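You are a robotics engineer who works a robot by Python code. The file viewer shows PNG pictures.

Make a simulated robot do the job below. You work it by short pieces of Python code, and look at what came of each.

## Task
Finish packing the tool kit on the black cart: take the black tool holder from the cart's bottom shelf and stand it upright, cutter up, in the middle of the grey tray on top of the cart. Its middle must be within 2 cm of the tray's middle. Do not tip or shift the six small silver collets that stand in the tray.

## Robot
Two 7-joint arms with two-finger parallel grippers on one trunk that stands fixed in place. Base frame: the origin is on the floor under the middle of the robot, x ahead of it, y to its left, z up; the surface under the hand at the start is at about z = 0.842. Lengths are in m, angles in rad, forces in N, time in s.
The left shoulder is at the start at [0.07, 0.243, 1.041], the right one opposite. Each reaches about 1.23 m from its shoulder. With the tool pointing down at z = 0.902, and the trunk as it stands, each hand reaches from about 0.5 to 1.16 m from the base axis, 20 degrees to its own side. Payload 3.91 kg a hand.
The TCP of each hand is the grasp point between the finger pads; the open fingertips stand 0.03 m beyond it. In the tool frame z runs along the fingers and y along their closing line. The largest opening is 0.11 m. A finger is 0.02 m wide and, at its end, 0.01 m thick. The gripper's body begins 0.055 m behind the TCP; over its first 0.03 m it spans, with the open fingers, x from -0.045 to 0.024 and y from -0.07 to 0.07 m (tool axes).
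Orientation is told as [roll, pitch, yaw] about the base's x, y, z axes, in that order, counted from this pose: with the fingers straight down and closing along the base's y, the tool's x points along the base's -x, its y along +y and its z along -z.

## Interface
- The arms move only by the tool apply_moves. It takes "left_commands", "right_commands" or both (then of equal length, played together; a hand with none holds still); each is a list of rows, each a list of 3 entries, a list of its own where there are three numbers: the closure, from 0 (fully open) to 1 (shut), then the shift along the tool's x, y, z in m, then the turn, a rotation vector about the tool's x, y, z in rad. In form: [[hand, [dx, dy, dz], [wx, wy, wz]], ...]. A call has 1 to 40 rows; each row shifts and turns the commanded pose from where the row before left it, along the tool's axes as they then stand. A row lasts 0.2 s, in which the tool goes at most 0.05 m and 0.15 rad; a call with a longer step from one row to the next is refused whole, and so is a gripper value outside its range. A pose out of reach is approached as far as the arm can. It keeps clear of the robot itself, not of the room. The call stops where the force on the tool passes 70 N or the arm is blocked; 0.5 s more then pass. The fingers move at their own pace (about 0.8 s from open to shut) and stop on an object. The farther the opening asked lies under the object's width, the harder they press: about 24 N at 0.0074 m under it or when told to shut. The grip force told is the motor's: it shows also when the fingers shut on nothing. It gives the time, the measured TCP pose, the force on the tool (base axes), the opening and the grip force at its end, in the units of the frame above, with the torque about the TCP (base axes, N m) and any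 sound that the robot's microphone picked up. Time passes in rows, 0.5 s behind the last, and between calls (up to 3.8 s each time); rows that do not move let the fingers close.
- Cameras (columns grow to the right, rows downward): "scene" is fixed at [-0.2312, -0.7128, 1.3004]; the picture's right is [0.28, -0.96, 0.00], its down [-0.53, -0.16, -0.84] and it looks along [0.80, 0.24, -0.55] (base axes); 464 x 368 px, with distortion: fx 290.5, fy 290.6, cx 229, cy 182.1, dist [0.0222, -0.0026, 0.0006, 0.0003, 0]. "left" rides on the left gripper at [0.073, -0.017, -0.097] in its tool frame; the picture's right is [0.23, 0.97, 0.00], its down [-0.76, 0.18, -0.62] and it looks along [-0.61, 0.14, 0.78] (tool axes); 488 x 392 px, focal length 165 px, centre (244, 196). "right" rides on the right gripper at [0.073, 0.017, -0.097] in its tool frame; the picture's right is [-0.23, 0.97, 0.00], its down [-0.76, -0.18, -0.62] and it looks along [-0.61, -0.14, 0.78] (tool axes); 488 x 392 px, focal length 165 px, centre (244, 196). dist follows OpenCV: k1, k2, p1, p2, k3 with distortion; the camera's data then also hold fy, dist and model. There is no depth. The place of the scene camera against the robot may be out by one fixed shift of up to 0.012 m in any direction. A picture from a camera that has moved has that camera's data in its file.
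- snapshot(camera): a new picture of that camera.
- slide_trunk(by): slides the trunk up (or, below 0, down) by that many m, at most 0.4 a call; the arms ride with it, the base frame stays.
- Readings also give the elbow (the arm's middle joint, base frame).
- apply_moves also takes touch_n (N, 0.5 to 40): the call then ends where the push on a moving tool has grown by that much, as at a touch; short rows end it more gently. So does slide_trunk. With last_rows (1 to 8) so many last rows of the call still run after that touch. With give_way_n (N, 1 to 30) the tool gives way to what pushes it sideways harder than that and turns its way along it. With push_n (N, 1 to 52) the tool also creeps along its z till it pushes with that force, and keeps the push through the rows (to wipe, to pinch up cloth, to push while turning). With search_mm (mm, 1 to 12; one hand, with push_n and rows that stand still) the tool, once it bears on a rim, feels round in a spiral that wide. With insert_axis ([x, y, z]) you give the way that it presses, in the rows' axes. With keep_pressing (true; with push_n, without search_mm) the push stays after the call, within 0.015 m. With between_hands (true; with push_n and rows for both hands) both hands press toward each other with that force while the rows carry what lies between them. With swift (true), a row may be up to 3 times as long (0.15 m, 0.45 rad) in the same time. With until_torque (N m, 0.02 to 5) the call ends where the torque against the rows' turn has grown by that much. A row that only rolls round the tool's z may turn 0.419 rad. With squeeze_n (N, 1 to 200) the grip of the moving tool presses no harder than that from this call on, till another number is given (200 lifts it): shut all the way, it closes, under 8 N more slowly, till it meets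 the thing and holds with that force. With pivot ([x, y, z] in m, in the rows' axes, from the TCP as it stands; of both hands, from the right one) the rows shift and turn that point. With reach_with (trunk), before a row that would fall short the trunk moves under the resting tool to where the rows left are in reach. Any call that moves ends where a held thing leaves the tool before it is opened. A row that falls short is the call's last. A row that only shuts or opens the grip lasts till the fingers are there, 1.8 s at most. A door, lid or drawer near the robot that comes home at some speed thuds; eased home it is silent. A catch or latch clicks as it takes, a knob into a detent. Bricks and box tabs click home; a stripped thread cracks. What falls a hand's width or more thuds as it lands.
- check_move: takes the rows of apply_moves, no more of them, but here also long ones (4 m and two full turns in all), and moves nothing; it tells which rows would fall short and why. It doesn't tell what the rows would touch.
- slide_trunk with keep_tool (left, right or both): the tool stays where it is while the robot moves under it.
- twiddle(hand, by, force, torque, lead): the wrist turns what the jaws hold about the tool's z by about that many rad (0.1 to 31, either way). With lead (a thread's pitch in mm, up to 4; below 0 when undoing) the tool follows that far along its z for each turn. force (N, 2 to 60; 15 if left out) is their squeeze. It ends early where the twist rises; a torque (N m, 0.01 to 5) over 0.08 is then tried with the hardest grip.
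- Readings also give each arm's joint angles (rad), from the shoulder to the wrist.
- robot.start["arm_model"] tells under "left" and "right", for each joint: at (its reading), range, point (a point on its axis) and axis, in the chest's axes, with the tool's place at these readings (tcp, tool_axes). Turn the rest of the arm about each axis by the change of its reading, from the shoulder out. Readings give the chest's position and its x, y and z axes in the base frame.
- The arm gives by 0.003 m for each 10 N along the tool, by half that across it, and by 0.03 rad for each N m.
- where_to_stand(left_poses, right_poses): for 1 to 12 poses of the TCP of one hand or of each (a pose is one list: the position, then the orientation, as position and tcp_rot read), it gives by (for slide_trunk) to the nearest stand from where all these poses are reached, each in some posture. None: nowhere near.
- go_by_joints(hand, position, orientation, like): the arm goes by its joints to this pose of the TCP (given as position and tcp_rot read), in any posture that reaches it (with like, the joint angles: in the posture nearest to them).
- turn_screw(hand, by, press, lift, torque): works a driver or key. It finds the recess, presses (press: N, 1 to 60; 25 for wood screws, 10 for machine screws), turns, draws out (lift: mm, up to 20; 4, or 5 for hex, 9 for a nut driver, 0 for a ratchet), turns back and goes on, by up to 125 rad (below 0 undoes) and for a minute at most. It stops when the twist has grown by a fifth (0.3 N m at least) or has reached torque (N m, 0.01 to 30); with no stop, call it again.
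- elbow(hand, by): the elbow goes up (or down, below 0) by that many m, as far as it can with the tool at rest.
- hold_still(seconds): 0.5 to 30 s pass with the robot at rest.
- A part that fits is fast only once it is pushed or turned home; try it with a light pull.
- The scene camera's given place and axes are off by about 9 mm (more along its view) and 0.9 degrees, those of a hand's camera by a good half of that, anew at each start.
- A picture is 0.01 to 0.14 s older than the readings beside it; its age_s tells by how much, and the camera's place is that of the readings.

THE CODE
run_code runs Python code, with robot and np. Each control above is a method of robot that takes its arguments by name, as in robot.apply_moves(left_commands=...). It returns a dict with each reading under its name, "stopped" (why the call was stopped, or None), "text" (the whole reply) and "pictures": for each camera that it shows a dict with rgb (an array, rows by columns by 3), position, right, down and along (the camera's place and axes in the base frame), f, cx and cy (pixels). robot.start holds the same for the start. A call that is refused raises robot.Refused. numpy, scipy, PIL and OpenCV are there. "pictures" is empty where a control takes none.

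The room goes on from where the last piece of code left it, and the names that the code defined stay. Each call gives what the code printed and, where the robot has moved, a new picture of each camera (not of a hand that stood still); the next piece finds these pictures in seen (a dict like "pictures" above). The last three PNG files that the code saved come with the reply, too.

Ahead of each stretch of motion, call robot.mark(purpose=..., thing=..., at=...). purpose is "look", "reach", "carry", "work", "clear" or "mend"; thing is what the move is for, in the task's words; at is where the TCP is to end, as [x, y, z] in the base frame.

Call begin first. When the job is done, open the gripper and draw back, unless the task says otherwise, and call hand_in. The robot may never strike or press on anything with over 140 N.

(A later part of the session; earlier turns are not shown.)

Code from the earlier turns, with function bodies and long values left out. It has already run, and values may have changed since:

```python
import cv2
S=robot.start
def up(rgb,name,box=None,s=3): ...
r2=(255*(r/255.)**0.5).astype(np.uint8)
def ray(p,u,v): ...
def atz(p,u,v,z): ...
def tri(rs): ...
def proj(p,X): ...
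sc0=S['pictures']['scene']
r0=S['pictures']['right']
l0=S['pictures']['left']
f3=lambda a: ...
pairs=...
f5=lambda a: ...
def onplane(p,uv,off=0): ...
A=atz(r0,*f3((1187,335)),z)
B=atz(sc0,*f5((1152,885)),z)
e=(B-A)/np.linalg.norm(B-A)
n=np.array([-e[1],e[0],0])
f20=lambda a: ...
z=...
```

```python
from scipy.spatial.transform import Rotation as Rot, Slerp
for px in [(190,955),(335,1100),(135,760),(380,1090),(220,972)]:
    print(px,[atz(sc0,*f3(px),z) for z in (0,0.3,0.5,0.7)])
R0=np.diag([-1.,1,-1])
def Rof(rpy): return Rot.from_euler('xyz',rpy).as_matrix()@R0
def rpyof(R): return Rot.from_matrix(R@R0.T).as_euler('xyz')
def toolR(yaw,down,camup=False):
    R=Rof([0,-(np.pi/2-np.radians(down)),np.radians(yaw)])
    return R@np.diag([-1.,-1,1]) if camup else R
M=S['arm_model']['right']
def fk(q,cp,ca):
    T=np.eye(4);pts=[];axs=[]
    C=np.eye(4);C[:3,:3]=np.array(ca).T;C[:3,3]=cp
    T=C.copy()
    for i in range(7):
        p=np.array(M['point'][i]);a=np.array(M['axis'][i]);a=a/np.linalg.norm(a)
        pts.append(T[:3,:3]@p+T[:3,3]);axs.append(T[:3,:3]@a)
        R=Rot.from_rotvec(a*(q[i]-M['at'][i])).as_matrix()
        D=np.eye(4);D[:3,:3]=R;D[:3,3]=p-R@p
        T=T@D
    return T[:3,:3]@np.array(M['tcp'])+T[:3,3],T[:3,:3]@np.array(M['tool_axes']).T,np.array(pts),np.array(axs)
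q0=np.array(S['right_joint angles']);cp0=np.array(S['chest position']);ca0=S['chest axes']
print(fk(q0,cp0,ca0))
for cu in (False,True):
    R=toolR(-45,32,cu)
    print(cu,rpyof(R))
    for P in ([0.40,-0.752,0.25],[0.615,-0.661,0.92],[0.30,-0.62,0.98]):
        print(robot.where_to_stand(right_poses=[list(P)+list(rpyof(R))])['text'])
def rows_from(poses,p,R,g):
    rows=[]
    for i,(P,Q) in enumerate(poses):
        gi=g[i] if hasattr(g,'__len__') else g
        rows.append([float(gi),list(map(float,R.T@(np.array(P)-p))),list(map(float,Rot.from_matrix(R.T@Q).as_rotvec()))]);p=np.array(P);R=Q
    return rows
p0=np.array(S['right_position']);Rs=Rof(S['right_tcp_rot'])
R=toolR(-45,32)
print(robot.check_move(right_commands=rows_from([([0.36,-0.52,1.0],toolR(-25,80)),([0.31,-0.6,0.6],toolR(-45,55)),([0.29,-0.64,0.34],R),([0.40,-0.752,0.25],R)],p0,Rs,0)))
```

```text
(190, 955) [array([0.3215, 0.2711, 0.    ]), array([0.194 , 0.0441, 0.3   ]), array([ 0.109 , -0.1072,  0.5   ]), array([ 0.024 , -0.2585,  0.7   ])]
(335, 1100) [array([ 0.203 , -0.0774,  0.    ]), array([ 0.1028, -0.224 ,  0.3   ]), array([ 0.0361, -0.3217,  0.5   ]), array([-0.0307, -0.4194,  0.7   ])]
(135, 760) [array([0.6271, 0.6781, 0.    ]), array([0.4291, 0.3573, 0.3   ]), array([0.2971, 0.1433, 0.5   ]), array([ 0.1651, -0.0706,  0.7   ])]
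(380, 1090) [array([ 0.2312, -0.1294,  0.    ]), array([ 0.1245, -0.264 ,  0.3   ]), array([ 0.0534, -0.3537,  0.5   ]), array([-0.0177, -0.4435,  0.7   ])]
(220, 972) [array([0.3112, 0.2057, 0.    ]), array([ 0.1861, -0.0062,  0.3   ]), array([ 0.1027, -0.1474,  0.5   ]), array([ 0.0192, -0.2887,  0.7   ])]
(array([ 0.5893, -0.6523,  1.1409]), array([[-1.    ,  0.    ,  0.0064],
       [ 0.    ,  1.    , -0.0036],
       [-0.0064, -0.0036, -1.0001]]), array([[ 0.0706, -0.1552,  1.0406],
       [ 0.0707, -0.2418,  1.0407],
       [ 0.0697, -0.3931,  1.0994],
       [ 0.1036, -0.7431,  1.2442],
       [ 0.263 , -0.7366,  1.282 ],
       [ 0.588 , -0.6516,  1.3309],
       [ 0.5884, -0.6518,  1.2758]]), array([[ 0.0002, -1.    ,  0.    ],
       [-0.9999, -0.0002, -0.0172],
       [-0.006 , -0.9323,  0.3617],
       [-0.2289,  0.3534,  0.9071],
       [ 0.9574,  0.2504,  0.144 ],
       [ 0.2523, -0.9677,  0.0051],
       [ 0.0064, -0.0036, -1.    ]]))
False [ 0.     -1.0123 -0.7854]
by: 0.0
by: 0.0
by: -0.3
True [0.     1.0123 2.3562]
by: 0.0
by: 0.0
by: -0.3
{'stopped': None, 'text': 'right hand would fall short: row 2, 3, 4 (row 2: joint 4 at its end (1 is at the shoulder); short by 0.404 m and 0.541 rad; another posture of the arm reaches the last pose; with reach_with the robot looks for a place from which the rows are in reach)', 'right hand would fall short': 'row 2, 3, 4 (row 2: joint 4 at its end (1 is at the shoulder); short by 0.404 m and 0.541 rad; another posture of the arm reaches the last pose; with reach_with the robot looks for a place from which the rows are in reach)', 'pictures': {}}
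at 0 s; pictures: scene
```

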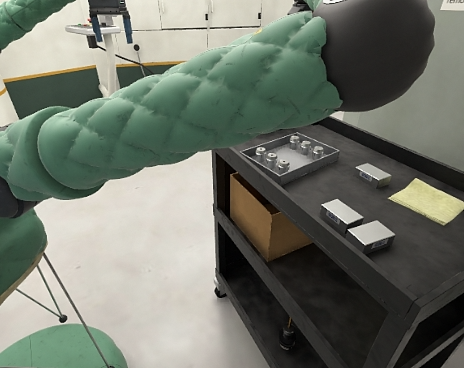

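```python
off=p0-fk(q0,cp0,ca0)[0]
lim=np.array(M['range'])
for a in (2.513,2.4,2.3,2.2):
    q=q0.copy();q[3]=a;_,_,pts,_=fk(q,cp0,ca0);print(a,np.linalg.norm(pts[5]-pts[1]))
def cart(X): X=np.array(X);return np.array([(X-A)@e,(X-A)@n,X[2]])
def W(ee,nn,z): X=A+ee*e+nn*n;X[2]=z;return X
def ik(q,P,Q,cp,it=30):
    q=q.copy()
    for _ in range(it):
        p,R,pts,axs=fk(q,cp+off,ca0)
        er=np.r_[P-p,Rot.from_matrix(Q@R.T).as_rotvec()]
        if np.linalg.norm(er)<1e-4:break
        J=np.vstack([np.cross(axs,p-pts).T,axs.T])
        dq=J.T@np.linalg.solve(J@J.T+1e-4*np.eye(6),er)
        q+=dq*min(1,0.2/np.abs(dq).max())
    return q,pts
from scipy.interpolate import PchipInterpolator,CubicSpline
def path(way,Rf,step=0.04,rot=0.12,ease=True):
    # way: rows [x,y,z,params...]; Rf(params)->R
    way=np.array(way,float)
    d=[max(np.linalg.norm(way[i+1,:3]-way[i,:3])/step,Rot.from_matrix(Rf(way[i,3:]).T@Rf(way[i+1,3:])).magnitude()/rot) for i in range(len(way)-1)]
    s=np.r_[0,np.cumsum(d)];f=PchipInterpolator(s,way)
    ss=np.linspace(0,s[-1],500);X=f(ss);Rs_=[Rf(x[3:]) for x in X]
    c=np.r_[0,np.cumsum([max(np.linalg.norm(X[i+1,:3]-X[i,:3])/step,Rot.from_matrix(Rs_[i].T@Rs_[i+1]).magnitude()/rot) for i in range(499)])]
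    if ease:
        N=max(int(np.ceil(c[-1]+2)),4);w=np.ones(N);w[0]=w[-1]=.33;w[1]=w[-2]=.67
    else:
        N=int(np.ceil(c[-1]));w=np.ones(N)
    t=np.cumsum(w)/w.sum()*c[-1]
    Y=f(np.interp(t,c,ss))
    return [(y[:3],Rf(y[3:])) for y in Y]
Rf=lambda a: toolR(a[0],a[1])@Rot.from_rotvec([0,0,np.radians(a[2])]).as_matrix()
def sim(poses,q,cp,every=3):
    for i,(P,Q) in enumerate(poses):
        q,pts=ik(q,P,Q,cp)
        if i%every==0 or i==len(poses)-1:
            print(i,'tcp',cart(P).round(2),'wr',cart(pts[5]).round(2),'el',cart(pts[3]).round(2),q.round(2),'LIM' if ((q<lim[:,0])|(q>lim[:,1])).any() else '')
    return q
print(cart(p0),cart([0.615,-0.661,0.9]))
for roll,dn in ((0,38),(180,28),(-180,28)):
    way=[[*p0,0,90,0],[*W(0.15,-0.12,1.03),-10,88,roll*0.22],[*W(0.22,-0.15,0.72),-25,72,roll*0.55],[*W(0.40,-0.13,0.40),-45,dn+5,roll*0.95],[*W(0.44,-0.08,0.33),-45,dn,roll]]
    ps=path(way,Rf);print(roll,len(ps));q=sim(ps,q0,cp0,4)
    print(robot.check_move(right_commands=rows_from(ps,p0,Rs,0)[:40])['text'])
    q=sim(path([way[-1],[*W(0.44,0.085,0.25),-45,dn,roll]],Rf),q,cp0,9)
    q=sim(path([[*W(0.44,0.085,0.25),-45,dn,roll],[*W(0.42,-0.09,0.34),-45,dn,roll],[*W(0.33,-0.1,0.62),-45,dn,roll],[*W(0.27,0.0,0.66),-45,dn,roll],[*W(0.227,0.17,0.53),-40,dn,roll]],Rf),q,cp0,4)
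```

```text
2.513 0.3941310643872826
2.4 0.4477521453370478
2.3 0.4940748573677761
2.2 0.5392016518010109
[0.2366 0.1542 1.1328] [0.2275 0.1695 0.9   ]
0 30
0 tcp [0.23 0.14 1.13] wr [0.23 0.14 1.32] el [ 0.65 -0.13  1.24] [ 0.03  1.94  0.21  1.78  1.99 -1.71  0.28] 
4 tcp [0.18 0.01 1.11] wr [0.18 0.01 1.3 ] el [ 0.65 -0.14  1.25] [ 0.09  1.95  0.22  2.08  2.06 -1.64  0.61] 
8 tcp [ 0.15 -0.12  1.03] wr [ 0.15 -0.12  1.22] el [ 0.65 -0.14  1.25] [ 0.09  1.97  0.21  2.39  2.03 -1.46  0.99] 
12 tcp [ 0.18 -0.14  0.88] wr [ 0.2  -0.17  1.07] el [ 0.69 -0.13  1.16] [ 0.3   1.82 -0.3   2.59  1.56 -1.33  1.26] LIM
16 tcp [ 0.22 -0.15  0.73] wr [ 0.24 -0.2   0.91] el [ 0.68 -0.11  1.12] [ 0.17  1.77 -0.69  2.64  0.87 -1.15  1.63] LIM
20 tcp [ 0.29 -0.16  0.59] wr [ 0.3  -0.25  0.75] el [ 0.68 -0.1   1.04] [-0.01  1.65 -1.    2.55  0.14 -1.2   2.07] LIM
24 tcp [ 0.37 -0.15  0.45] wr [ 0.37 -0.28  0.59] el [ 0.69 -0.12  0.95] [-0.14  1.48 -1.15  2.29 -0.3  -1.31  2.38] 
28 tcp [ 0.43 -0.09  0.34] wr [ 0.43 -0.24  0.46] el [ 0.69 -0.14  0.88] [-0.17  1.35 -1.18  1.95 -0.5  -1.25  2.52] 
29 tcp [ 0.44 -0.08  0.33] wr [ 0.44 -0.23  0.45] el [ 0.69 -0.14  0.87] [-0.17  1.34 -1.18  1.92 -0.51 -1.23  2.53] 
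right hand would fall short: row 12, 13, 14, 15, 16, 17, 18, 19, 20, 21, 22, 23, 24, 25, 26, 27, 28, 29 (row 12: joint 4 at its end (1 is at the shoulder); short by 0.021 m and 0.017 rad; another posture of the arm reaches the last pose; with reach_with the robot looks for a place from which the rows are in reach)
0 tcp [ 0.44 -0.07  0.32] wr [ 0.44 -0.22  0.44] el [ 0.69 -0.14  0.87] [-0.16  1.33 -1.17  1.9  -0.5  -1.21  2.53] 
6 tcp [0.44 0.08 0.25] wr [ 0.44 -0.06  0.37] el [ 0.65 -0.14  0.81] [-0.02  1.21 -1.12  1.52 -0.46 -0.9   2.48] 
0 tcp [0.44 0.07 0.25] wr [ 0.44 -0.08  0.37] el [ 0.66 -0.14  0.82] [-0.03  1.22 -1.12  1.54 -0.47 -0.92  2.48] 
4 tcp [ 0.43 -0.06  0.31] wr [ 0.43 -0.21  0.42] el [ 0.68 -0.15  0.85] [-0.14  1.29 -1.16  1.85 -0.5  -1.19  2.51] 
8 tcp [ 0.39 -0.11  0.44] wr [ 0.39 -0.26  0.56] el [ 0.69 -0.13  0.93] [-0.15  1.45 -1.15  2.2  -0.42 -1.39  2.44] 
12 tcp [ 0.34 -0.11  0.59] wr [ 0.34 -0.26  0.71] el [ 0.68 -0.11  1.04] [-0.08  1.65 -1.07  2.48 -0.25 -1.47  2.36] 
16 tcp [ 0.27 -0.    0.66] wr [ 0.27 -0.15  0.78] el [ 0.68 -0.1   1.06] [ 0.08  1.68 -0.86  2.43  0.08 -1.37  2.14] 
20 tcp [0.23 0.12 0.59] wr [ 0.24 -0.03  0.71] el [ 0.67 -0.1   0.96] [ 0.13  1.48 -0.78  2.11  0.1  -1.17  1.9 ] 
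23 tcp [0.23 0.17 0.53] wr [0.24 0.02 0.65] el [ 0.65 -0.1   0.9 ] [ 0.14  1.37 -0.8   1.93  0.05 -1.05  1.83] 
180 39
0 tcp [0.23 0.14 1.13] wr [0.23 0.14 1.32] el [ 0.65 -0.13  1.24] [ 0.03  1.94  0.21  1.79  1.99 -1.71  0.31] 
4 tcp [0.18 0.01 1.1 ] wr [0.18 0.01 1.29] el [ 0.66 -0.14  1.25] [ 0.12  1.97  0.17  2.09  2.05 -1.62  0.87] 
8 tcp [ 0.15 -0.11  1.04] wr [ 0.15 -0.12  1.23] el [ 0.64 -0.16  1.3 ] [ 0.12  2.06  0.15  2.36  2.08 -1.39  1.53] 
12 tcp [ 0.17 -0.14  0.95] wr [ 0.18 -0.15  1.14] el [ 0.66 -0.17  1.29] [ 0.17  2.07 -0.09  2.51  1.88 -1.2   2.08] 
16 tcp [ 0.19 -0.14  0.84] wr [ 0.21 -0.18  1.02] el [ 0.64 -0.14  1.27] [ 0.06  2.03 -0.31  2.62  1.41 -1.01  2.75] LIM
20 tcp [ 0.22 -0.15  0.72] wr [ 0.24 -0.2   0.9 ] el [ 0.66 -0.1   1.15] [-0.02  1.83 -0.55  2.64  0.83 -1.09  3.42] LIM
24 tcp [ 0.26 -0.16  0.64] wr [ 0.28 -0.24  0.81] el [ 0.68 -0.1   1.08] [-0.06  1.7  -0.81  2.61  0.33 -1.18  4.02] LIM
28 tcp [ 0.3  -0.16  0.56] wr [ 0.32 -0.28  0.71] el [ 0.68 -0.11  1.01] [-0.14  1.59 -0.98  2.52 -0.09 -1.31  4.59] LIM
32 tcp [ 0.36 -0.16  0.48] wr [ 0.36 -0.3   0.6 ] el [ 0.69 -0.13  0.94] [-0.24  1.46 -1.06  2.33 -0.4  -1.44  5.1 ] LIM
36 tcp [ 0.42 -0.1   0.36] wr [ 0.42 -0.27  0.45] el [ 0.7  -0.16  0.86] [-0.29  1.3  -1.06  1.97 -0.62 -1.41  5.58] LIM
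38 tcp [ 0.44 -0.08  0.33] wr [ 0.44 -0.25  0.42] el [ 0.7  -0.17  0.84] [-0.29  1.27 -1.05  1.88 -0.66 -1.37  5.68] LIM
right hand would fall short: row 14, 15, 16, 17, 18, 19, 20, 21, 22, 23, 24, 25, 27 (row 14: joint 4 at its end (1 is at the shoulder); short by 0.016 m and 0.07 rad; another posture of the arm reaches the last pose; with reach_with the robot looks for a place from which the rows are in reach)
0 tcp [ 0.44 -0.07  0.32] wr [ 0.44 -0.24  0.41] el [ 0.7  -0.17  0.84] [-0.27  1.26 -1.05  1.85 -0.65 -1.34  5.68] LIM
6 tcp [0.44 0.08 0.25] wr [ 0.44 -0.08  0.34] el [ 0.66 -0.17  0.78] [-0.11  1.15 -1.01  1.47 -0.64 -1.03  5.67] LIM
0 tcp [0.44 0.07 0.25] wr [ 0.44 -0.1   0.34] el [ 0.66 -0.17  0.78] [-0.13  1.15 -1.01  1.5  -0.64 -1.05  5.67] LIM
4 tcp [ 0.43 -0.06  0.31] wr [ 0.43 -0.23  0.39] el [ 0.69 -0.18  0.82] [-0.26  1.22 -1.04  1.8  -0.66 -1.31  5.66] LIM
8 tcp [ 0.39 -0.11  0.44] wr [ 0.39 -0.28  0.53] el [ 0.7  -0.15  0.9 ] [-0.29  1.38 -1.02  2.16 -0.58 -1.52  5.57] LIM
12 tcp [ 0.34 -0.11  0.59] wr [ 0.34 -0.28  0.68] el [ 0.69 -0.11  1.  ] [-0.24  1.58 -0.96  2.46 -0.42 -1.63  5.5 ] LIM
16 tcp [ 0.27 -0.    0.66] wr [ 0.27 -0.17  0.75] el [ 0.68 -0.1   1.03] [-0.08  1.63 -0.77  2.42 -0.13 -1.5   5.32] LIM
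20 tcp [0.23 0.12 0.59] wr [ 0.24 -0.04  0.68] el [ 0.67 -0.11  0.93] [ 0.01  1.43 -0.69  2.1  -0.13 -1.25  5.11] LIM
23 tcp [0.23 0.17 0.53] wr [0.24 0.   0.62] el [ 0.66 -0.11  0.88] [ 0.03  1.32 -0.71  1.92 -0.2  -1.11  5.06] LIM
-180 31
0 tcp [0.23 0.14 1.13] wr [0.23 0.14 1.32] el [ 0.65 -0.13  1.24] [ 0.02  1.94  0.22  1.78  1.99 -1.71  0.27] 
4 tcp [0.18 0.01 1.11] wr [0.18 0.01 1.3 ] el [ 0.65 -0.13  1.23] [ 0.08  1.93  0.25  2.08  2.04 -1.67  0.38] 
8 tcp [ 0.15 -0.12  1.03] wr [ 0.15 -0.12  1.22] el [ 0.65 -0.12  1.22] [ 0.03  1.9   0.3   2.38  2.01 -1.53  0.36] 
12 tcp [ 0.18 -0.14  0.89] wr [ 0.2  -0.16  1.07] el [ 0.66 -0.11  0.89] [-0.01  1.28  0.26  2.58  1.48 -1.91  0.03] LIM
16 tcp [ 0.22 -0.15  0.73] wr [ 0.24 -0.2   0.91] el [ 0.72 -0.24  0.78] [-0.52  1.03  0.35  2.64  0.86 -1.75 -0.56] LIM
20 tcp [ 0.28 -0.16  0.6 ] wr [ 0.3  -0.26  0.76] el [ 0.79 -0.35  0.82] [-0.93  0.94  0.24  2.57  0.2  -1.35 -0.91] LIM
24 tcp [ 0.35 -0.16  0.48] wr [ 0.36 -0.3   0.61] el [ 0.8  -0.39  0.82] [-1.02  0.89  0.04  2.35 -0.41 -1.16 -1.  ] 
28 tcp [ 0.42 -0.1   0.36] wr [ 0.42 -0.27  0.45] el [ 0.78 -0.39  0.78] [-0.89  0.87 -0.13  1.97 -0.8  -1.05 -1.02] 
30 tcp [ 0.44 -0.08  0.33] wr [ 0.44 -0.25  0.42] el [ 0.77 -0.38  0.77] [-0.84  0.86 -0.16  1.88 -0.85 -1.01 -1.01] 
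right hand would fall short: row 12, 13, 14, 15, 16, 17, 18, 19, 20, 21, 22, 23, 24, 25, 26, 27, 28, 29, 30, 31 (row 12: joint 4 at its end (1 is at the shoulder); short by 0.018 m and 0.052 rad; another posture of the arm reaches the last pose; with reach_with the robot looks for a place from which the rows are in reach)
0 tcp [ 0.44 -0.07  0.32] wr [ 0.44 -0.24  0.41] el [ 0.77 -0.38  0.76] [-0.82  0.86 -0.16  1.85 -0.84 -1.   -1.01] 
6 tcp [0.44 0.08 0.25] wr [ 0.44 -0.08  0.34] el [ 0.7  -0.32  0.7 ] [-0.5   0.85 -0.23  1.47 -0.82 -0.76 -0.99] 
0 tcp [0.44 0.07 0.25] wr [ 0.44 -0.1   0.34] el [ 0.7  -0.33  0.7 ] [-0.53  0.85 -0.23  1.5  -0.82 -0.78 -0.99] 
4 tcp [ 0.43 -0.06  0.31] wr [ 0.43 -0.23  0.39] el [ 0.76 -0.38  0.74] [-0.77  0.85 -0.19  1.8  -0.85 -0.98 -1.01] 
8 tcp [ 0.39 -0.11  0.44] wr [ 0.39 -0.28  0.53] el [ 0.79 -0.37  0.81] [-0.95  0.93 -0.08  2.16 -0.74 -1.18 -1.15] 
12 tcp [ 0.34 -0.11  0.59] wr [ 0.34 -0.28  0.68] el [ 0.8  -0.33  0.87] [-1.08  1.04  0.14  2.46 -0.53 -1.36 -1.3 ] 
16 tcp [ 0.27 -0.    0.66] wr [ 0.27 -0.17  0.75] el [ 0.75 -0.22  0.88] [-0.84  1.21  0.2   2.42 -0.21 -1.43 -1.39] 
20 tcp [0.23 0.12 0.59] wr [ 0.24 -0.04  0.68] el [ 0.7  -0.17  0.84] [-0.38  1.22 -0.17  2.1  -0.16 -1.22 -1.42] 
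23 tcp [0.23 0.17 0.53] wr [0.24 0.   0.62] el [ 0.68 -0.18  0.79] [-0.26  1.13 -0.27  1.92 -0.22 -1.06 -1.47]
at 0 s; pictures: scene
```

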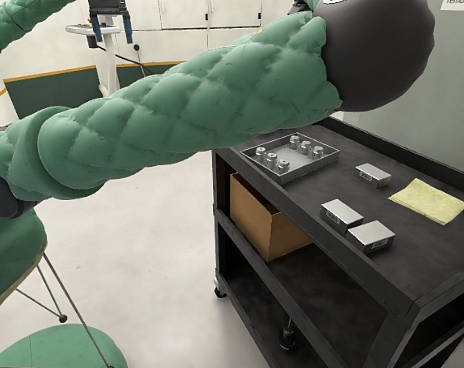

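```python
boxes=[((0,0.765),(0,0.46),(0.82,0.89)),((0,0.765),(0,0.46),(0.50,0.58)),((0,0.765),(0,0.46),(0.12,0.205)),((0,0.045),(0,0.46),(0,0.89)),((0.72,0.765),(0,0.045),(0,0.89))]
def dist(X):
    c=cart(X);return min(np.linalg.norm([max(b[i][0]-c[i],0,c[i]-b[i][1]) for i in range(3)]) for b in boxes)
def seg(a,b): return min(dist(a+(b-a)*t) for t in np.linspace(0,1,12))
def sim(poses,q,cp,every=3):
    m=[9,9,9]
    for i,(P,Q) in enumerate(poses):
        qq=q;q,pts=ik(q,P,Q,cp)
        c=[seg(pts[1],pts[3]),min(seg(pts[3],pts[4]),seg(pts[4],pts[5])),seg(pts[5],P+0.03*Q[:,2])];m=np.minimum(m,c)
        if i%every==0 or i==len(poses)-1:
            print(i,'tcp',cart(P).round(2),'el',cart(pts[3]).round(2),pts[3][:2].round(2),q.round(2),np.round(c,2),round(np.abs(q-qq).max(),2),'LIM' if ((q<lim[:,0])|(q>lim[:,1])).any() else '')
    print('min',m)
    return q
dn=28
ways={'left':[[*p0,0,90,0],[*W(0.08,-0.09,1.06),-10,90,-10],[*W(0.06,-0.14,0.82),-15,88,-30],[*W(0.2,-0.14,0.58),-30,70,-100],[*W(0.38,-0.13,0.40),-45,dn+8,-170],[*W(0.44,-0.08,0.33),-45,dn,-180]],
'right':[[*p0,0,90,0],[*W(0.42,-0.10,1.08),-10,90,-30],[*W(0.57,-0.14,0.84),-20,88,-75],[*W(0.52,-0.14,0.58),-35,70,-130],[*W(0.46,-0.13,0.40),-45,dn+8,-175],[*W(0.44,-0.08,0.33),-45,dn,-180]],
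'right0':[[*p0,0,90,0],[*W(0.42,-0.10,1.08),-15,90,0],[*W(0.57,-0.14,0.84),-30,88,0],[*W(0.52,-0.14,0.58),-42,70,0],[*W(0.46,-0.13,0.40),-45,45,0],[*W(0.44,-0.08,0.33),-45,38,0]],
}
for k,way in ways.items():
    ps=path(way,Rf,0.045,0.135);print(k,len(ps));q=sim(ps,q0,cp0,3)
    print(robot.check_move(right_commands=rows_from(ps,p0,Rs,0)[:40])['text'])
```

```text
left 34
0 tcp [0.23 0.14 1.13] el [ 0.64 -0.13  1.24] [ 0.11 -0.75] [ 0.02  1.95  0.22  1.78  1.99 -1.71  0.29] [0.37 0.37 0.21] 0.03 
3 tcp [0.16 0.05 1.12] el [ 0.63 -0.13  1.27] [ 0.12 -0.73] [-0.01  2.01  0.27  1.98  2.07 -1.62  0.52] [0.39 0.4  0.2 ] 0.08 
6 tcp [ 0.1  -0.06  1.08] el [ 0.59 -0.13  1.32] [ 0.15 -0.7 ] [-0.11  2.11  0.37  2.18  2.14 -1.45  0.72] [0.42 0.39 0.18] 0.07 
9 tcp [ 0.07 -0.12  0.98] el [ 0.54 -0.11  1.32] [ 0.2  -0.69] [-0.28  2.16  0.38  2.34  2.02 -1.22  0.81] [0.41 0.3  0.13] 0.08 
12 tcp [ 0.06 -0.14  0.85] el [ 0.48 -0.06  1.3 ] [ 0.27 -0.67] [-0.52  2.2   0.34  2.41  1.74 -0.99  0.86] [0.38 0.2  0.14] 0.11 
15 tcp [ 0.09 -0.14  0.73] el [ 0.44 -0.02  1.25] [ 0.32 -0.68] [-0.73  2.2   0.23  2.46  1.27 -0.85  0.82] [0.34 0.16 0.15] 0.17 
18 tcp [ 0.15 -0.14  0.64] el [ 0.45 -0.01  1.2 ] [ 0.33 -0.7 ] [-0.87  2.15  0.1   2.48  0.78 -0.87  0.72] [0.29 0.13 0.14] 0.16 
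21 tcp [ 0.21 -0.14  0.57] el [0.45 0.01 1.14] [ 0.35 -0.71] [-1.06  2.12  0.02  2.46  0.33 -0.98  0.61] [0.24 0.09 0.13] 0.14 
24 tcp [ 0.27 -0.15  0.51] el [0.41 0.03 1.07] [ 0.39 -0.69] [-1.32  2.18  0.01  2.41  0.02 -1.22  0.52] [0.18 0.05 0.13] 0.09 LIM
27 tcp [ 0.33 -0.15  0.46] el [0.35 0.04 0.99] [ 0.43 -0.65] [-1.6   2.29  0.01  2.31 -0.08 -1.51  0.42] [0.1  0.02 0.14] 0.09 LIM
30 tcp [ 0.39 -0.12  0.39] el [0.31 0.02 0.89] [ 0.45 -0.61] [-1.85  2.4   0.02  2.09 -0.05 -1.7   0.3 ] [0.   0.   0.16] 0.1 LIM
33 tcp [ 0.44 -0.08  0.33] el [0.31 0.   0.83] [ 0.44 -0.6 ] [-1.99  2.43  0.03  1.88 -0.02 -1.7   0.26] [0.   0.   0.12] 0.04 LIM
min [0.     0.     0.1231]
right hand would fall short: row 24, 25, 26, 27, 28, 29, 30, 31, 32, 33, 34 (row 24: joint 1 at its end (1 is at the shoulder); short by 0.025 m and 0.122 rad; another posture of the arm reaches the last pose; with reach_with the robot looks for a place from which the rows are in reach)
right 31
0 tcp [0.24 0.14 1.13] el [ 0.65 -0.13  1.23] [ 0.1  -0.75] [ 0.07  1.92  0.19  1.79  1.97 -1.74  0.27] [0.36 0.36 0.21] 0.05 
3 tcp [0.3  0.04 1.13] el [ 0.72 -0.16  1.13] [ 0.03 -0.78] [ 0.78  1.79 -0.31  2.03  1.94 -1.92  0.32] [0.29 0.29 0.21] 0.33 
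6 tcp [ 0.38 -0.06  1.1 ] el [ 0.8  -0.31  1.18] [-0.13 -0.72] [ 1.07  2.11 -0.67  2.25  2.06 -1.76  0.06] [0.43 0.39 0.19] 0.1 
9 tcp [ 0.47 -0.13  1.03] el [ 0.84 -0.45  1.14] [-0.26 -0.65] [ 1.32  2.34 -0.98  2.4   1.99 -1.7  -0.36] [0.52 0.36 0.17] 0.15 
12 tcp [ 0.54 -0.14  0.93] el [ 0.85 -0.54  1.09] [-0.33 -0.6 ] [ 1.45  2.49 -1.33  2.42  1.76 -1.59 -0.81] [0.52 0.27 0.14] 0.14 
15 tcp [ 0.57 -0.14  0.8 ] el [ 0.85 -0.56  1.05] [-0.34 -0.59] [ 1.53  2.53 -1.67  2.42  1.48 -1.41 -1.17] [0.52 0.18 0.14] 0.12 
18 tcp [ 0.54 -0.14  0.67] el [ 0.85 -0.55  1.  ] [-0.34 -0.59] [ 1.6   2.51 -2.04  2.41  1.11 -1.13 -1.41] [0.52 0.18 0.15] 0.14 
21 tcp [ 0.51 -0.14  0.56] el [ 0.85 -0.54  0.94] [-0.32 -0.6 ] [ 1.73  2.48 -2.4   2.36  0.6  -0.9  -1.5 ] [0.52 0.23 0.13] 0.18 
24 tcp [ 0.49 -0.14  0.48] el [ 0.82 -0.57  0.85] [-0.33 -0.55] [ 1.92  2.57 -2.66  2.28  0.05 -0.8  -1.58] [0.52 0.26 0.13] 0.18 LIM
27 tcp [ 0.46 -0.13  0.4 ] el [ 0.74 -0.64  0.73] [-0.32 -0.45] [ 2.15  2.77 -2.83  2.1  -0.53 -0.66 -1.66] [0.52 0.28 0.16] 0.21 LIM
30 tcp [ 0.44 -0.08  0.33] el [ 0.67 -0.63  0.64] [-0.26 -0.4 ] [ 2.35  2.87 -2.83  1.88 -0.83 -0.52 -1.62] [0.52 0.26 0.12] 0.05 LIM
min [0.2792 0.1661 0.1231]
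every row is in reach
right0 28
0 tcp [0.24 0.14 1.13] el [ 0.65 -0.13  1.23] [ 0.1  -0.75] [ 0.07  1.92  0.19  1.79  1.97 -1.74  0.28] [0.36 0.36 0.21] 0.05 
3 tcp [0.31 0.04 1.12] el [ 0.73 -0.17  1.14] [ 0.02 -0.77] [ 0.76  1.81 -0.31  2.03  1.95 -1.89  0.49] [0.3 0.3 0.2] 0.3 
6 tcp [ 0.39 -0.06  1.1 ] el [ 0.8  -0.33  1.2 ] [-0.14 -0.71] [ 1.04  2.15 -0.67  2.26  2.07 -1.72  0.48] [0.45 0.4  0.19] 0.1 
9 tcp [ 0.47 -0.13  1.03] el [ 0.83 -0.48  1.18] [-0.27 -0.63] [ 1.22  2.4  -0.97  2.4   2.   -1.61  0.43] [0.52 0.35 0.17] 0.12 
12 tcp [ 0.55 -0.14  0.92] el [ 0.84 -0.55  1.15] [-0.33 -0.59] [ 1.31  2.53 -1.33  2.42  1.77 -1.45  0.36] [0.52 0.26 0.14] 0.12 
15 tcp [ 0.57 -0.14  0.79] el [ 0.85 -0.54  1.12] [-0.33 -0.59] [ 1.36  2.51 -1.67  2.42  1.48 -1.23  0.49] [0.52 0.18 0.14] 0.12 
18 tcp [ 0.54 -0.14  0.66] el [ 0.86 -0.52  1.05] [-0.31 -0.62] [ 1.49  2.44 -2.06  2.42  1.01 -1.01  0.81] [0.52 0.18 0.14] 0.18 
21 tcp [ 0.5  -0.14  0.53] el [ 0.84 -0.53  0.91] [-0.31 -0.6 ] [ 1.8   2.47 -2.51  2.34  0.4  -0.91  1.09] [0.52 0.25 0.13] 0.22 
24 tcp [ 0.46 -0.13  0.4 ] el [ 0.75 -0.62  0.73] [-0.31 -0.47] [ 2.15  2.75 -2.79  2.13 -0.21 -0.74  1.16] [0.52 0.26 0.16] 0.18 LIM
27 tcp [ 0.44 -0.08  0.33] el [ 0.68 -0.62  0.65] [-0.26 -0.42] [ 2.34  2.83 -2.81  1.92 -0.41 -0.6   1.19] [0.52 0.24 0.12] 0.03 LIM
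min [0.2863 0.166  0.1205]
every row is in reach
at 0 s; pictures: scene
```

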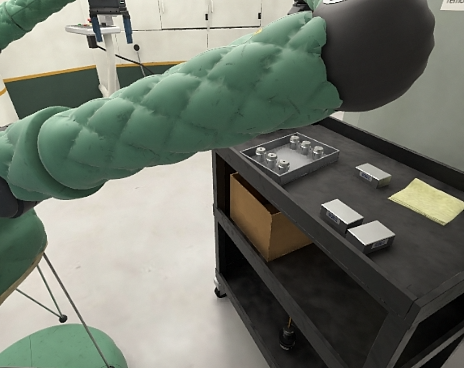

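```python
def keep(q,P,Q,cp,dz):
    for t in np.linspace(0,1,15)[1:]:
        q,pts=ik(q,P,Q,cp+[0,0,dz*t])
    return q,pts
for dz in (0.0,0.15,0.2,0.3,0.4):
    q,pts=keep(q0,p0,Rs,cp0,dz);cp=cp0+[0,0,dz]
    print('dz',dz,q.round(2),cart(pts[3]).round(2))
    if dz==0:
        way=[[*p0,0,90,0],[*W(0.24,-0.02,1.02),-10,90,-30],[*W(0.35,-0.10,0.98),-10,90,-50],[*W(0.53,-0.13,0.84),-20,88,-85],[*W(0.50,-0.14,0.58),-35,70,-130],[*W(0.46,-0.13,0.40),-45,dn+8,-175],[*W(0.44,-0.08,0.33),-45,dn,-180]]
    else:
        way=[[*p0,0,90,0],[*W(0.33,-0.08,1.0),-10,90,-40],[*W(0.42,-0.13,0.80),-22,85,-90],[*W(0.44,-0.14,0.58),-38,60,-145],[*W(0.44,-0.12,0.40),-45,dn+6,-177],[*W(0.44,-0.08,0.33),-45,dn,-180]]
    ps=path(way,Rf,0.045,0.135);q=sim(ps,q,cp,3)
    q=sim(path([way[-1],[*W(0.44,0.085,0.25),-45,dn,-180]],Rf),q,cp,9)
```

```text
] [0.5  0.29 0.12] 0.19 
12 tcp [ 0.5  -0.13  0.89] el [ 0.83 -0.49  1.21] [-0.27 -0.62] [ 1.13  2.45 -1.3   2.46  1.77 -1.29 -0.97] [0.52 0.23 0.13] 0.15 
15 tcp [ 0.53 -0.13  0.77] el [ 0.84 -0.48  1.17] [-0.28 -0.63] [ 1.19  2.42 -1.65  2.45  1.46 -1.06 -1.23] [0.52 0.16 0.14] 0.13 
18 tcp [ 0.51 -0.14  0.64] el [ 0.85 -0.43  1.11] [-0.25 -0.67] [ 1.28  2.3  -2.04  2.43  0.9  -0.82 -1.16] [0.49 0.18 0.13] 0.21 
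21 tcp [ 0.49 -0.14  0.53] el [ 0.85 -0.41  1.01] [-0.23 -0.69] [ 1.55  2.23 -2.49  2.35  0.22 -0.78 -1.06] [0.44 0.26 0.13] 0.21 
24 tcp [ 0.47 -0.14  0.46] el [ 0.84 -0.43  0.91] [-0.24 -0.67] [ 1.83  2.27 -2.85  2.25 -0.33 -0.88 -1.08] [0.44 0.27 0.13] 0.17 LIM
27 tcp [ 0.45 -0.11  0.36] el [ 0.79 -0.45  0.78] [-0.22 -0.62] [ 2.17  2.37 -3.14  1.99 -0.79 -0.93 -1.12] [0.45 0.27 0.16] 0.12 LIM
29 tcp [ 0.44 -0.08  0.33] el [ 0.77 -0.44  0.74] [-0.2  -0.61] [ 2.28  2.4  -3.19  1.88 -0.88 -0.91 -1.11] [0.44 0.26 0.12] 0.04 LIM
min [0.2364 0.1596 0.0987]
0 tcp [ 0.44 -0.07  0.32] el [ 0.76 -0.43  0.74] [-0.19 -0.61] [ 2.3   2.39 -3.19  1.85 -0.87 -0.9  -1.11] [0.43 0.25 0.11] 0.02 LIM
6 tcp [0.44 0.08 0.25] el [ 0.69 -0.36  0.67] [-0.09 -0.62] [ 2.62  2.38 -3.27  1.47 -0.84 -0.7  -1.08] [0.36 0.16 0.03] 0.03 LIM
min [0.3567 0.1576 0.0309]
dz 0.15 [ 0.03  1.78  0.07  1.87  1.8  -1.61  0.31] [ 0.66 -0.1   1.3 ]
0 tcp [0.24 0.14 1.13] el [ 0.67 -0.11  1.28] [ 0.1  -0.78] [ 0.13  1.74  0.    1.91  1.77 -1.64  0.32] [0.4  0.4  0.21] 0.1 
3 tcp [0.27 0.03 1.09] el [ 0.72 -0.18  1.34] [ 0.02 -0.76] [ 0.55  1.92 -0.54  2.18  1.84 -1.43  0.24] [0.49 0.39 0.17] 0.12 
6 tcp [ 0.32 -0.07  1.02] el [ 0.75 -0.25  1.39] [-0.05 -0.73] [ 0.65  2.09 -0.85  2.42  1.75 -1.19  0.  ] [0.55 0.33 0.12] 0.11 
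9 tcp [ 0.38 -0.11  0.91] el [ 0.75 -0.27  1.4 ] [-0.07 -0.72] [ 0.64  2.14 -1.2   2.5   1.46 -0.92 -0.33] [0.56 0.24 0.11] 0.12 
12 tcp [ 0.42 -0.13  0.79] el [ 0.74 -0.23  1.36] [-0.03 -0.75] [ 0.57  2.04 -1.48  2.45  0.99 -0.7  -0.48] [0.52 0.17 0.13] 0.17 
15 tcp [ 0.43 -0.14  0.68] el [ 0.74 -0.18  1.27] [ 0.01 -0.78] [ 0.62  1.85 -1.76  2.36  0.3  -0.69 -0.32] [0.42 0.19 0.15] 0.24 
18 tcp [ 0.44 -0.14  0.58] el [ 0.7  -0.12  1.17] [ 0.07 -0.79] [ 0.62  1.62 -1.97  2.22 -0.24 -0.93 -0.16] [0.3  0.18 0.13] 0.14 
21 tcp [ 0.44 -0.13  0.48] el [ 0.64 -0.09  1.05] [ 0.14 -0.77] [ 0.54  1.36 -2.04  2.   -0.44 -1.26 -0.22] [0.18 0.13 0.12] 0.11 
24 tcp [ 0.44 -0.11  0.37] el [ 0.56 -0.1   0.92] [ 0.19 -0.71] [ 0.46  1.08 -2.06  1.63 -0.46 -1.46 -0.26] [0.1  0.1  0.17] 0.14 
26 tcp [ 0.44 -0.08  0.33] el [ 0.54 -0.11  0.89] [ 0.2  -0.69] [ 0.44  1.01 -2.05  1.49 -0.46 -1.44 -0.24] [0.11 0.11 0.12] 0.05 
min [0.1022 0.1022 0.1066]
0 tcp [ 0.44 -0.07  0.32] el [ 0.54 -0.11  0.89] [ 0.2  -0.68] [ 0.45  1.   -2.05  1.47 -0.45 -1.42 -0.23] [0.11 0.11 0.11] 0.03 
6 tcp [0.44 0.08 0.25] el [ 0.48 -0.12  0.84] [ 0.23 -0.63] [ 0.46  0.86 -2.02  0.99 -0.43 -1.08 -0.13] [0.12 0.08 0.03] 0.04 
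min [0.1059 0.0841 0.0309]
dz 0.2 [ 0.04  1.73  0.01  1.9   1.73 -1.57  0.32] [ 0.67 -0.1   1.32]
0 tcp [0.24 0.14 1.13] el [ 0.68 -0.11  1.3 ] [ 0.1  -0.78] [ 0.19  1.7  -0.12  1.93  1.71 -1.6   0.33] [0.43 0.42 0.21] 0.15 
3 tcp [0.27 0.03 1.09] el [ 0.71 -0.17  1.4 ] [ 0.03 -0.76] [ 0.46  1.93 -0.58  2.2   1.79 -1.31  0.24] [0.53 0.39 0.17] 0.11 
6 tcp [ 0.32 -0.07  1.02] el [ 0.73 -0.23  1.45] [-0.02 -0.73] [ 0.53  2.07 -0.88  2.42  1.66 -1.07  0.04] [0.58 0.33 0.12] 0.1 
9 tcp [ 0.38 -0.11  0.91] el [ 0.73 -0.23  1.45] [-0.02 -0.73] [ 0.47  2.09 -1.19  2.47  1.33 -0.8  -0.22] [0.58 0.24 0.11] 0.13 
12 tcp [ 0.42 -0.13  0.79] el [ 0.72 -0.18  1.39] [ 0.02 -0.76] [ 0.41  1.95 -1.43  2.4   0.83 -0.64 -0.32] [0.53 0.17 0.13] 0.18 
15 tcp [ 0.43 -0.14  0.68] el [ 0.72 -0.14  1.29] [ 0.05 -0.78] [ 0.44  1.75 -1.66  2.29  0.18 -0.68 -0.17] [0.42 0.18 0.15] 0.22 
18 tcp [ 0.44 -0.14  0.58] el [ 0.68 -0.11  1.17] [ 0.09 -0.78] [ 0.4   1.53 -1.79  2.13 -0.28 -0.94 -0.1 ] [0.31 0.17 0.13] 0.11 
21 tcp [ 0.44 -0.13  0.48] el [ 0.64 -0.1   1.05] [ 0.13 -0.76] [ 0.34  1.29 -1.83  1.89 -0.45 -1.22 -0.22] [0.19 0.14 0.12] 0.09 
24 tcp [ 0.44 -0.11  0.37] el [ 0.57 -0.13  0.93] [ 0.16 -0.69] [ 0.29  1.02 -1.86  1.5  -0.52 -1.39 -0.29] [0.14 0.14 0.17] 0.15 
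26 tcp [ 0.44 -0.08  0.33] el [ 0.55 -0.15  0.9 ] [ 0.17 -0.66] [ 0.29  0.94 -1.85  1.34 -0.52 -1.36 -0.26] [0.15 0.15 0.12] 0.05 
min [0.1383 0.1335 0.1066]
0 tcp [ 0.44 -0.07  0.32] el [ 0.54 -0.15  0.9 ] [ 0.17 -0.66] [ 0.29  0.94 -1.85  1.31 -0.52 -1.34 -0.25] [0.15 0.15 0.11] 0.03 
6 tcp [0.44 0.08 0.25] el [ 0.47 -0.17  0.83] [ 0.21 -0.59] [ 0.33  0.75 -1.84  0.75 -0.53 -0.97 -0.11] [0.17 0.1  0.03] 0.06 
min [0.1454 0.1009 0.0309]
dz 0.3 [-0.    1.64 -0.07  1.91  1.61 -1.48  0.34] [ 0.67 -0.09  1.37]
0 tcp [0.24 0.14 1.13] el [ 0.67 -0.1   1.39] [ 0.11 -0.78] [ 0.13  1.68 -0.24  1.95  1.64 -1.43  0.34] [0.51 0.43 0.21] 0.17 
3 tcp [0.27 0.03 1.09] el [ 0.68 -0.14  1.5 ] [ 0.07 -0.76] [ 0.24  1.92 -0.59  2.2   1.67 -1.11  0.28] [0.61 0.39 0.17] 0.1 
6 tcp [ 0.32 -0.07  1.02] el [ 0.69 -0.16  1.53] [ 0.06 -0.75] [ 0.24  2.   -0.85  2.39  1.45 -0.87  0.17] [0.64 0.33 0.12] 0.1 
9 tcp [ 0.38 -0.11  0.91] el [ 0.68 -0.14  1.5 ] [ 0.07 -0.76] [ 0.14  1.95 -1.09  2.39  1.05 -0.67  0.01] [0.61 0.24 0.11] 0.15 
12 tcp [ 0.42 -0.13  0.79] el [ 0.69 -0.12  1.41] [ 0.09 -0.78] [ 0.08  1.78 -1.25  2.26  0.59 -0.59 -0.09] [0.53 0.17 0.13] 0.15 
15 tcp [ 0.43 -0.14  0.68] el [ 0.69 -0.11  1.3 ] [ 0.09 -0.79] [ 0.05  1.58 -1.35  2.11  0.05 -0.68 -0.05] [0.42 0.18 0.15] 0.18 
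18 tcp [ 0.44 -0.14  0.58] el [ 0.68 -0.13  1.18] [ 0.09 -0.77] [ 0.01  1.36 -1.4   1.92 -0.32 -0.89 -0.11] [0.32 0.18 0.13] 0.1 
21 tcp [ 0.44 -0.13  0.48] el [ 0.64 -0.16  1.07] [ 0.09 -0.72] [ 0.    1.13 -1.44  1.65 -0.52 -1.1  -0.27] [0.24 0.18 0.12] 0.1 
24 tcp [ 0.44 -0.11  0.37] el [ 0.57 -0.22  0.95] [ 0.1  -0.62] [ 0.03  0.84 -1.47  1.17 -0.68 -1.2  -0.32] [0.23 0.22 0.17] 0.19 
26 tcp [ 0.44 -0.08  0.33] el [ 0.53 -0.24  0.91] [ 0.11 -0.59] [ 0.05  0.74 -1.48  0.96 -0.72 -1.15 -0.27] [0.24 0.23 0.12] 0.07 
min [0.2224 0.1667 0.1066]
0 tcp [ 0.44 -0.07  0.32] el [ 0.53 -0.24  0.91] [ 0.11 -0.58] [ 0.06  0.73 -1.48  0.92 -0.73 -1.13 -0.26] [0.24 0.23 0.11] 0.04 
6 tcp [0.44 0.08 0.25] el [ 0.39 -0.27  0.85] [ 0.19 -0.46] [ 0.24  0.39 -1.28  0.03 -1.2  -0.69  0.14] [0.27 0.11 0.03] 0.11 LIM
min [0.2448 0.1071 0.0309]
dz 0.4 [-0.01  1.45 -0.1   1.89  1.42 -1.5   0.33] [ 0.67 -0.1   1.36]
0 tcp [0.24 0.14 1.13] el [ 0.67 -0.1   1.41] [ 0.11 -0.79] [-0.18  1.55 -0.02  1.92  1.48 -1.39  0.34] [0.53 0.43 0.21] 0.17 
3 tcp [0.27 0.03 1.09] el [ 0.65 -0.1   1.57] [ 0.12 -0.77] [-0.05  1.87 -0.5   2.16  1.53 -0.95  0.35] [0.68 0.39 0.17] 0.1 
6 tcp [ 0.32 -0.07  1.02] el [ 0.65 -0.1   1.58] [ 0.12 -0.77] [-0.1   1.9  -0.72  2.31  1.24 -0.76  0.32] [0.68 0.33 0.12] 0.12 
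9 tcp [ 0.38 -0.11  0.91] el [ 0.66 -0.1   1.52] [ 0.12 -0.78] [-0.2   1.79 -0.87  2.26  0.84 -0.63  0.17] [0.63 0.24 0.11] 0.13 
12 tcp [ 0.42 -0.13  0.79] el [ 0.68 -0.11  1.41] [ 0.1  -0.79] [-0.28  1.6  -0.94  2.1   0.49 -0.59 -0.05] [0.53 0.17 0.13] 0.1 
15 tcp [ 0.43 -0.14  0.68] el [ 0.7  -0.15  1.3 ] [ 0.06 -0.77] [-0.32  1.37 -0.96  1.92  0.05 -0.65 -0.16] [0.43 0.18 0.15] 0.16 
18 tcp [ 0.44 -0.14  0.58] el [ 0.69 -0.2   1.19] [ 0.02 -0.73] [-0.31  1.14 -0.98  1.69 -0.35 -0.77 -0.27] [0.36 0.22 0.13] 0.12 
21 tcp [ 0.44 -0.13  0.48] el [ 0.65 -0.26  1.08] [ 0.01 -0.65] [-0.24  0.9  -1.03  1.36 -0.68 -0.9  -0.38] [0.32 0.25 0.12] 0.12 
24 tcp [ 0.44 -0.11  0.37] el [ 0.51 -0.33  0.96] [ 0.06 -0.5 ] [-0.07  0.56 -1.11  0.68 -1.03 -0.95 -0.23] [0.34 0.27 0.17] 0.3 
26 tcp [ 0.44 -0.08  0.33] el [ 0.4  -0.36  0.92] [ 0.12 -0.4 ] [ 0.09  0.27 -1.18  0.02 -1.27 -0.84  0.14] [0.36 0.25 0.12] 0.33 LIM
min [0.3229 0.1667 0.1066]
0 tcp [ 0.44 -0.07  0.32] el [ 0.4  -0.36  0.92] [ 0.13 -0.41] [ 0.1   0.28 -1.13  0.02 -1.32 -0.83  0.14] [0.36 0.24 0.11] 0.05 LIM
6 tcp [0.44 0.08 0.25] el [ 0.38 -0.26  0.95] [ 0.2  -0.47] [ 0.27  0.4  -0.9   0.02 -1.67 -0.7   0.16] [0.27 0.03 0.03] 0.05 LIM
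min [0.2662 0.0329 0.0263]
at 0 s; pictures: none, as the robot has not moved
```

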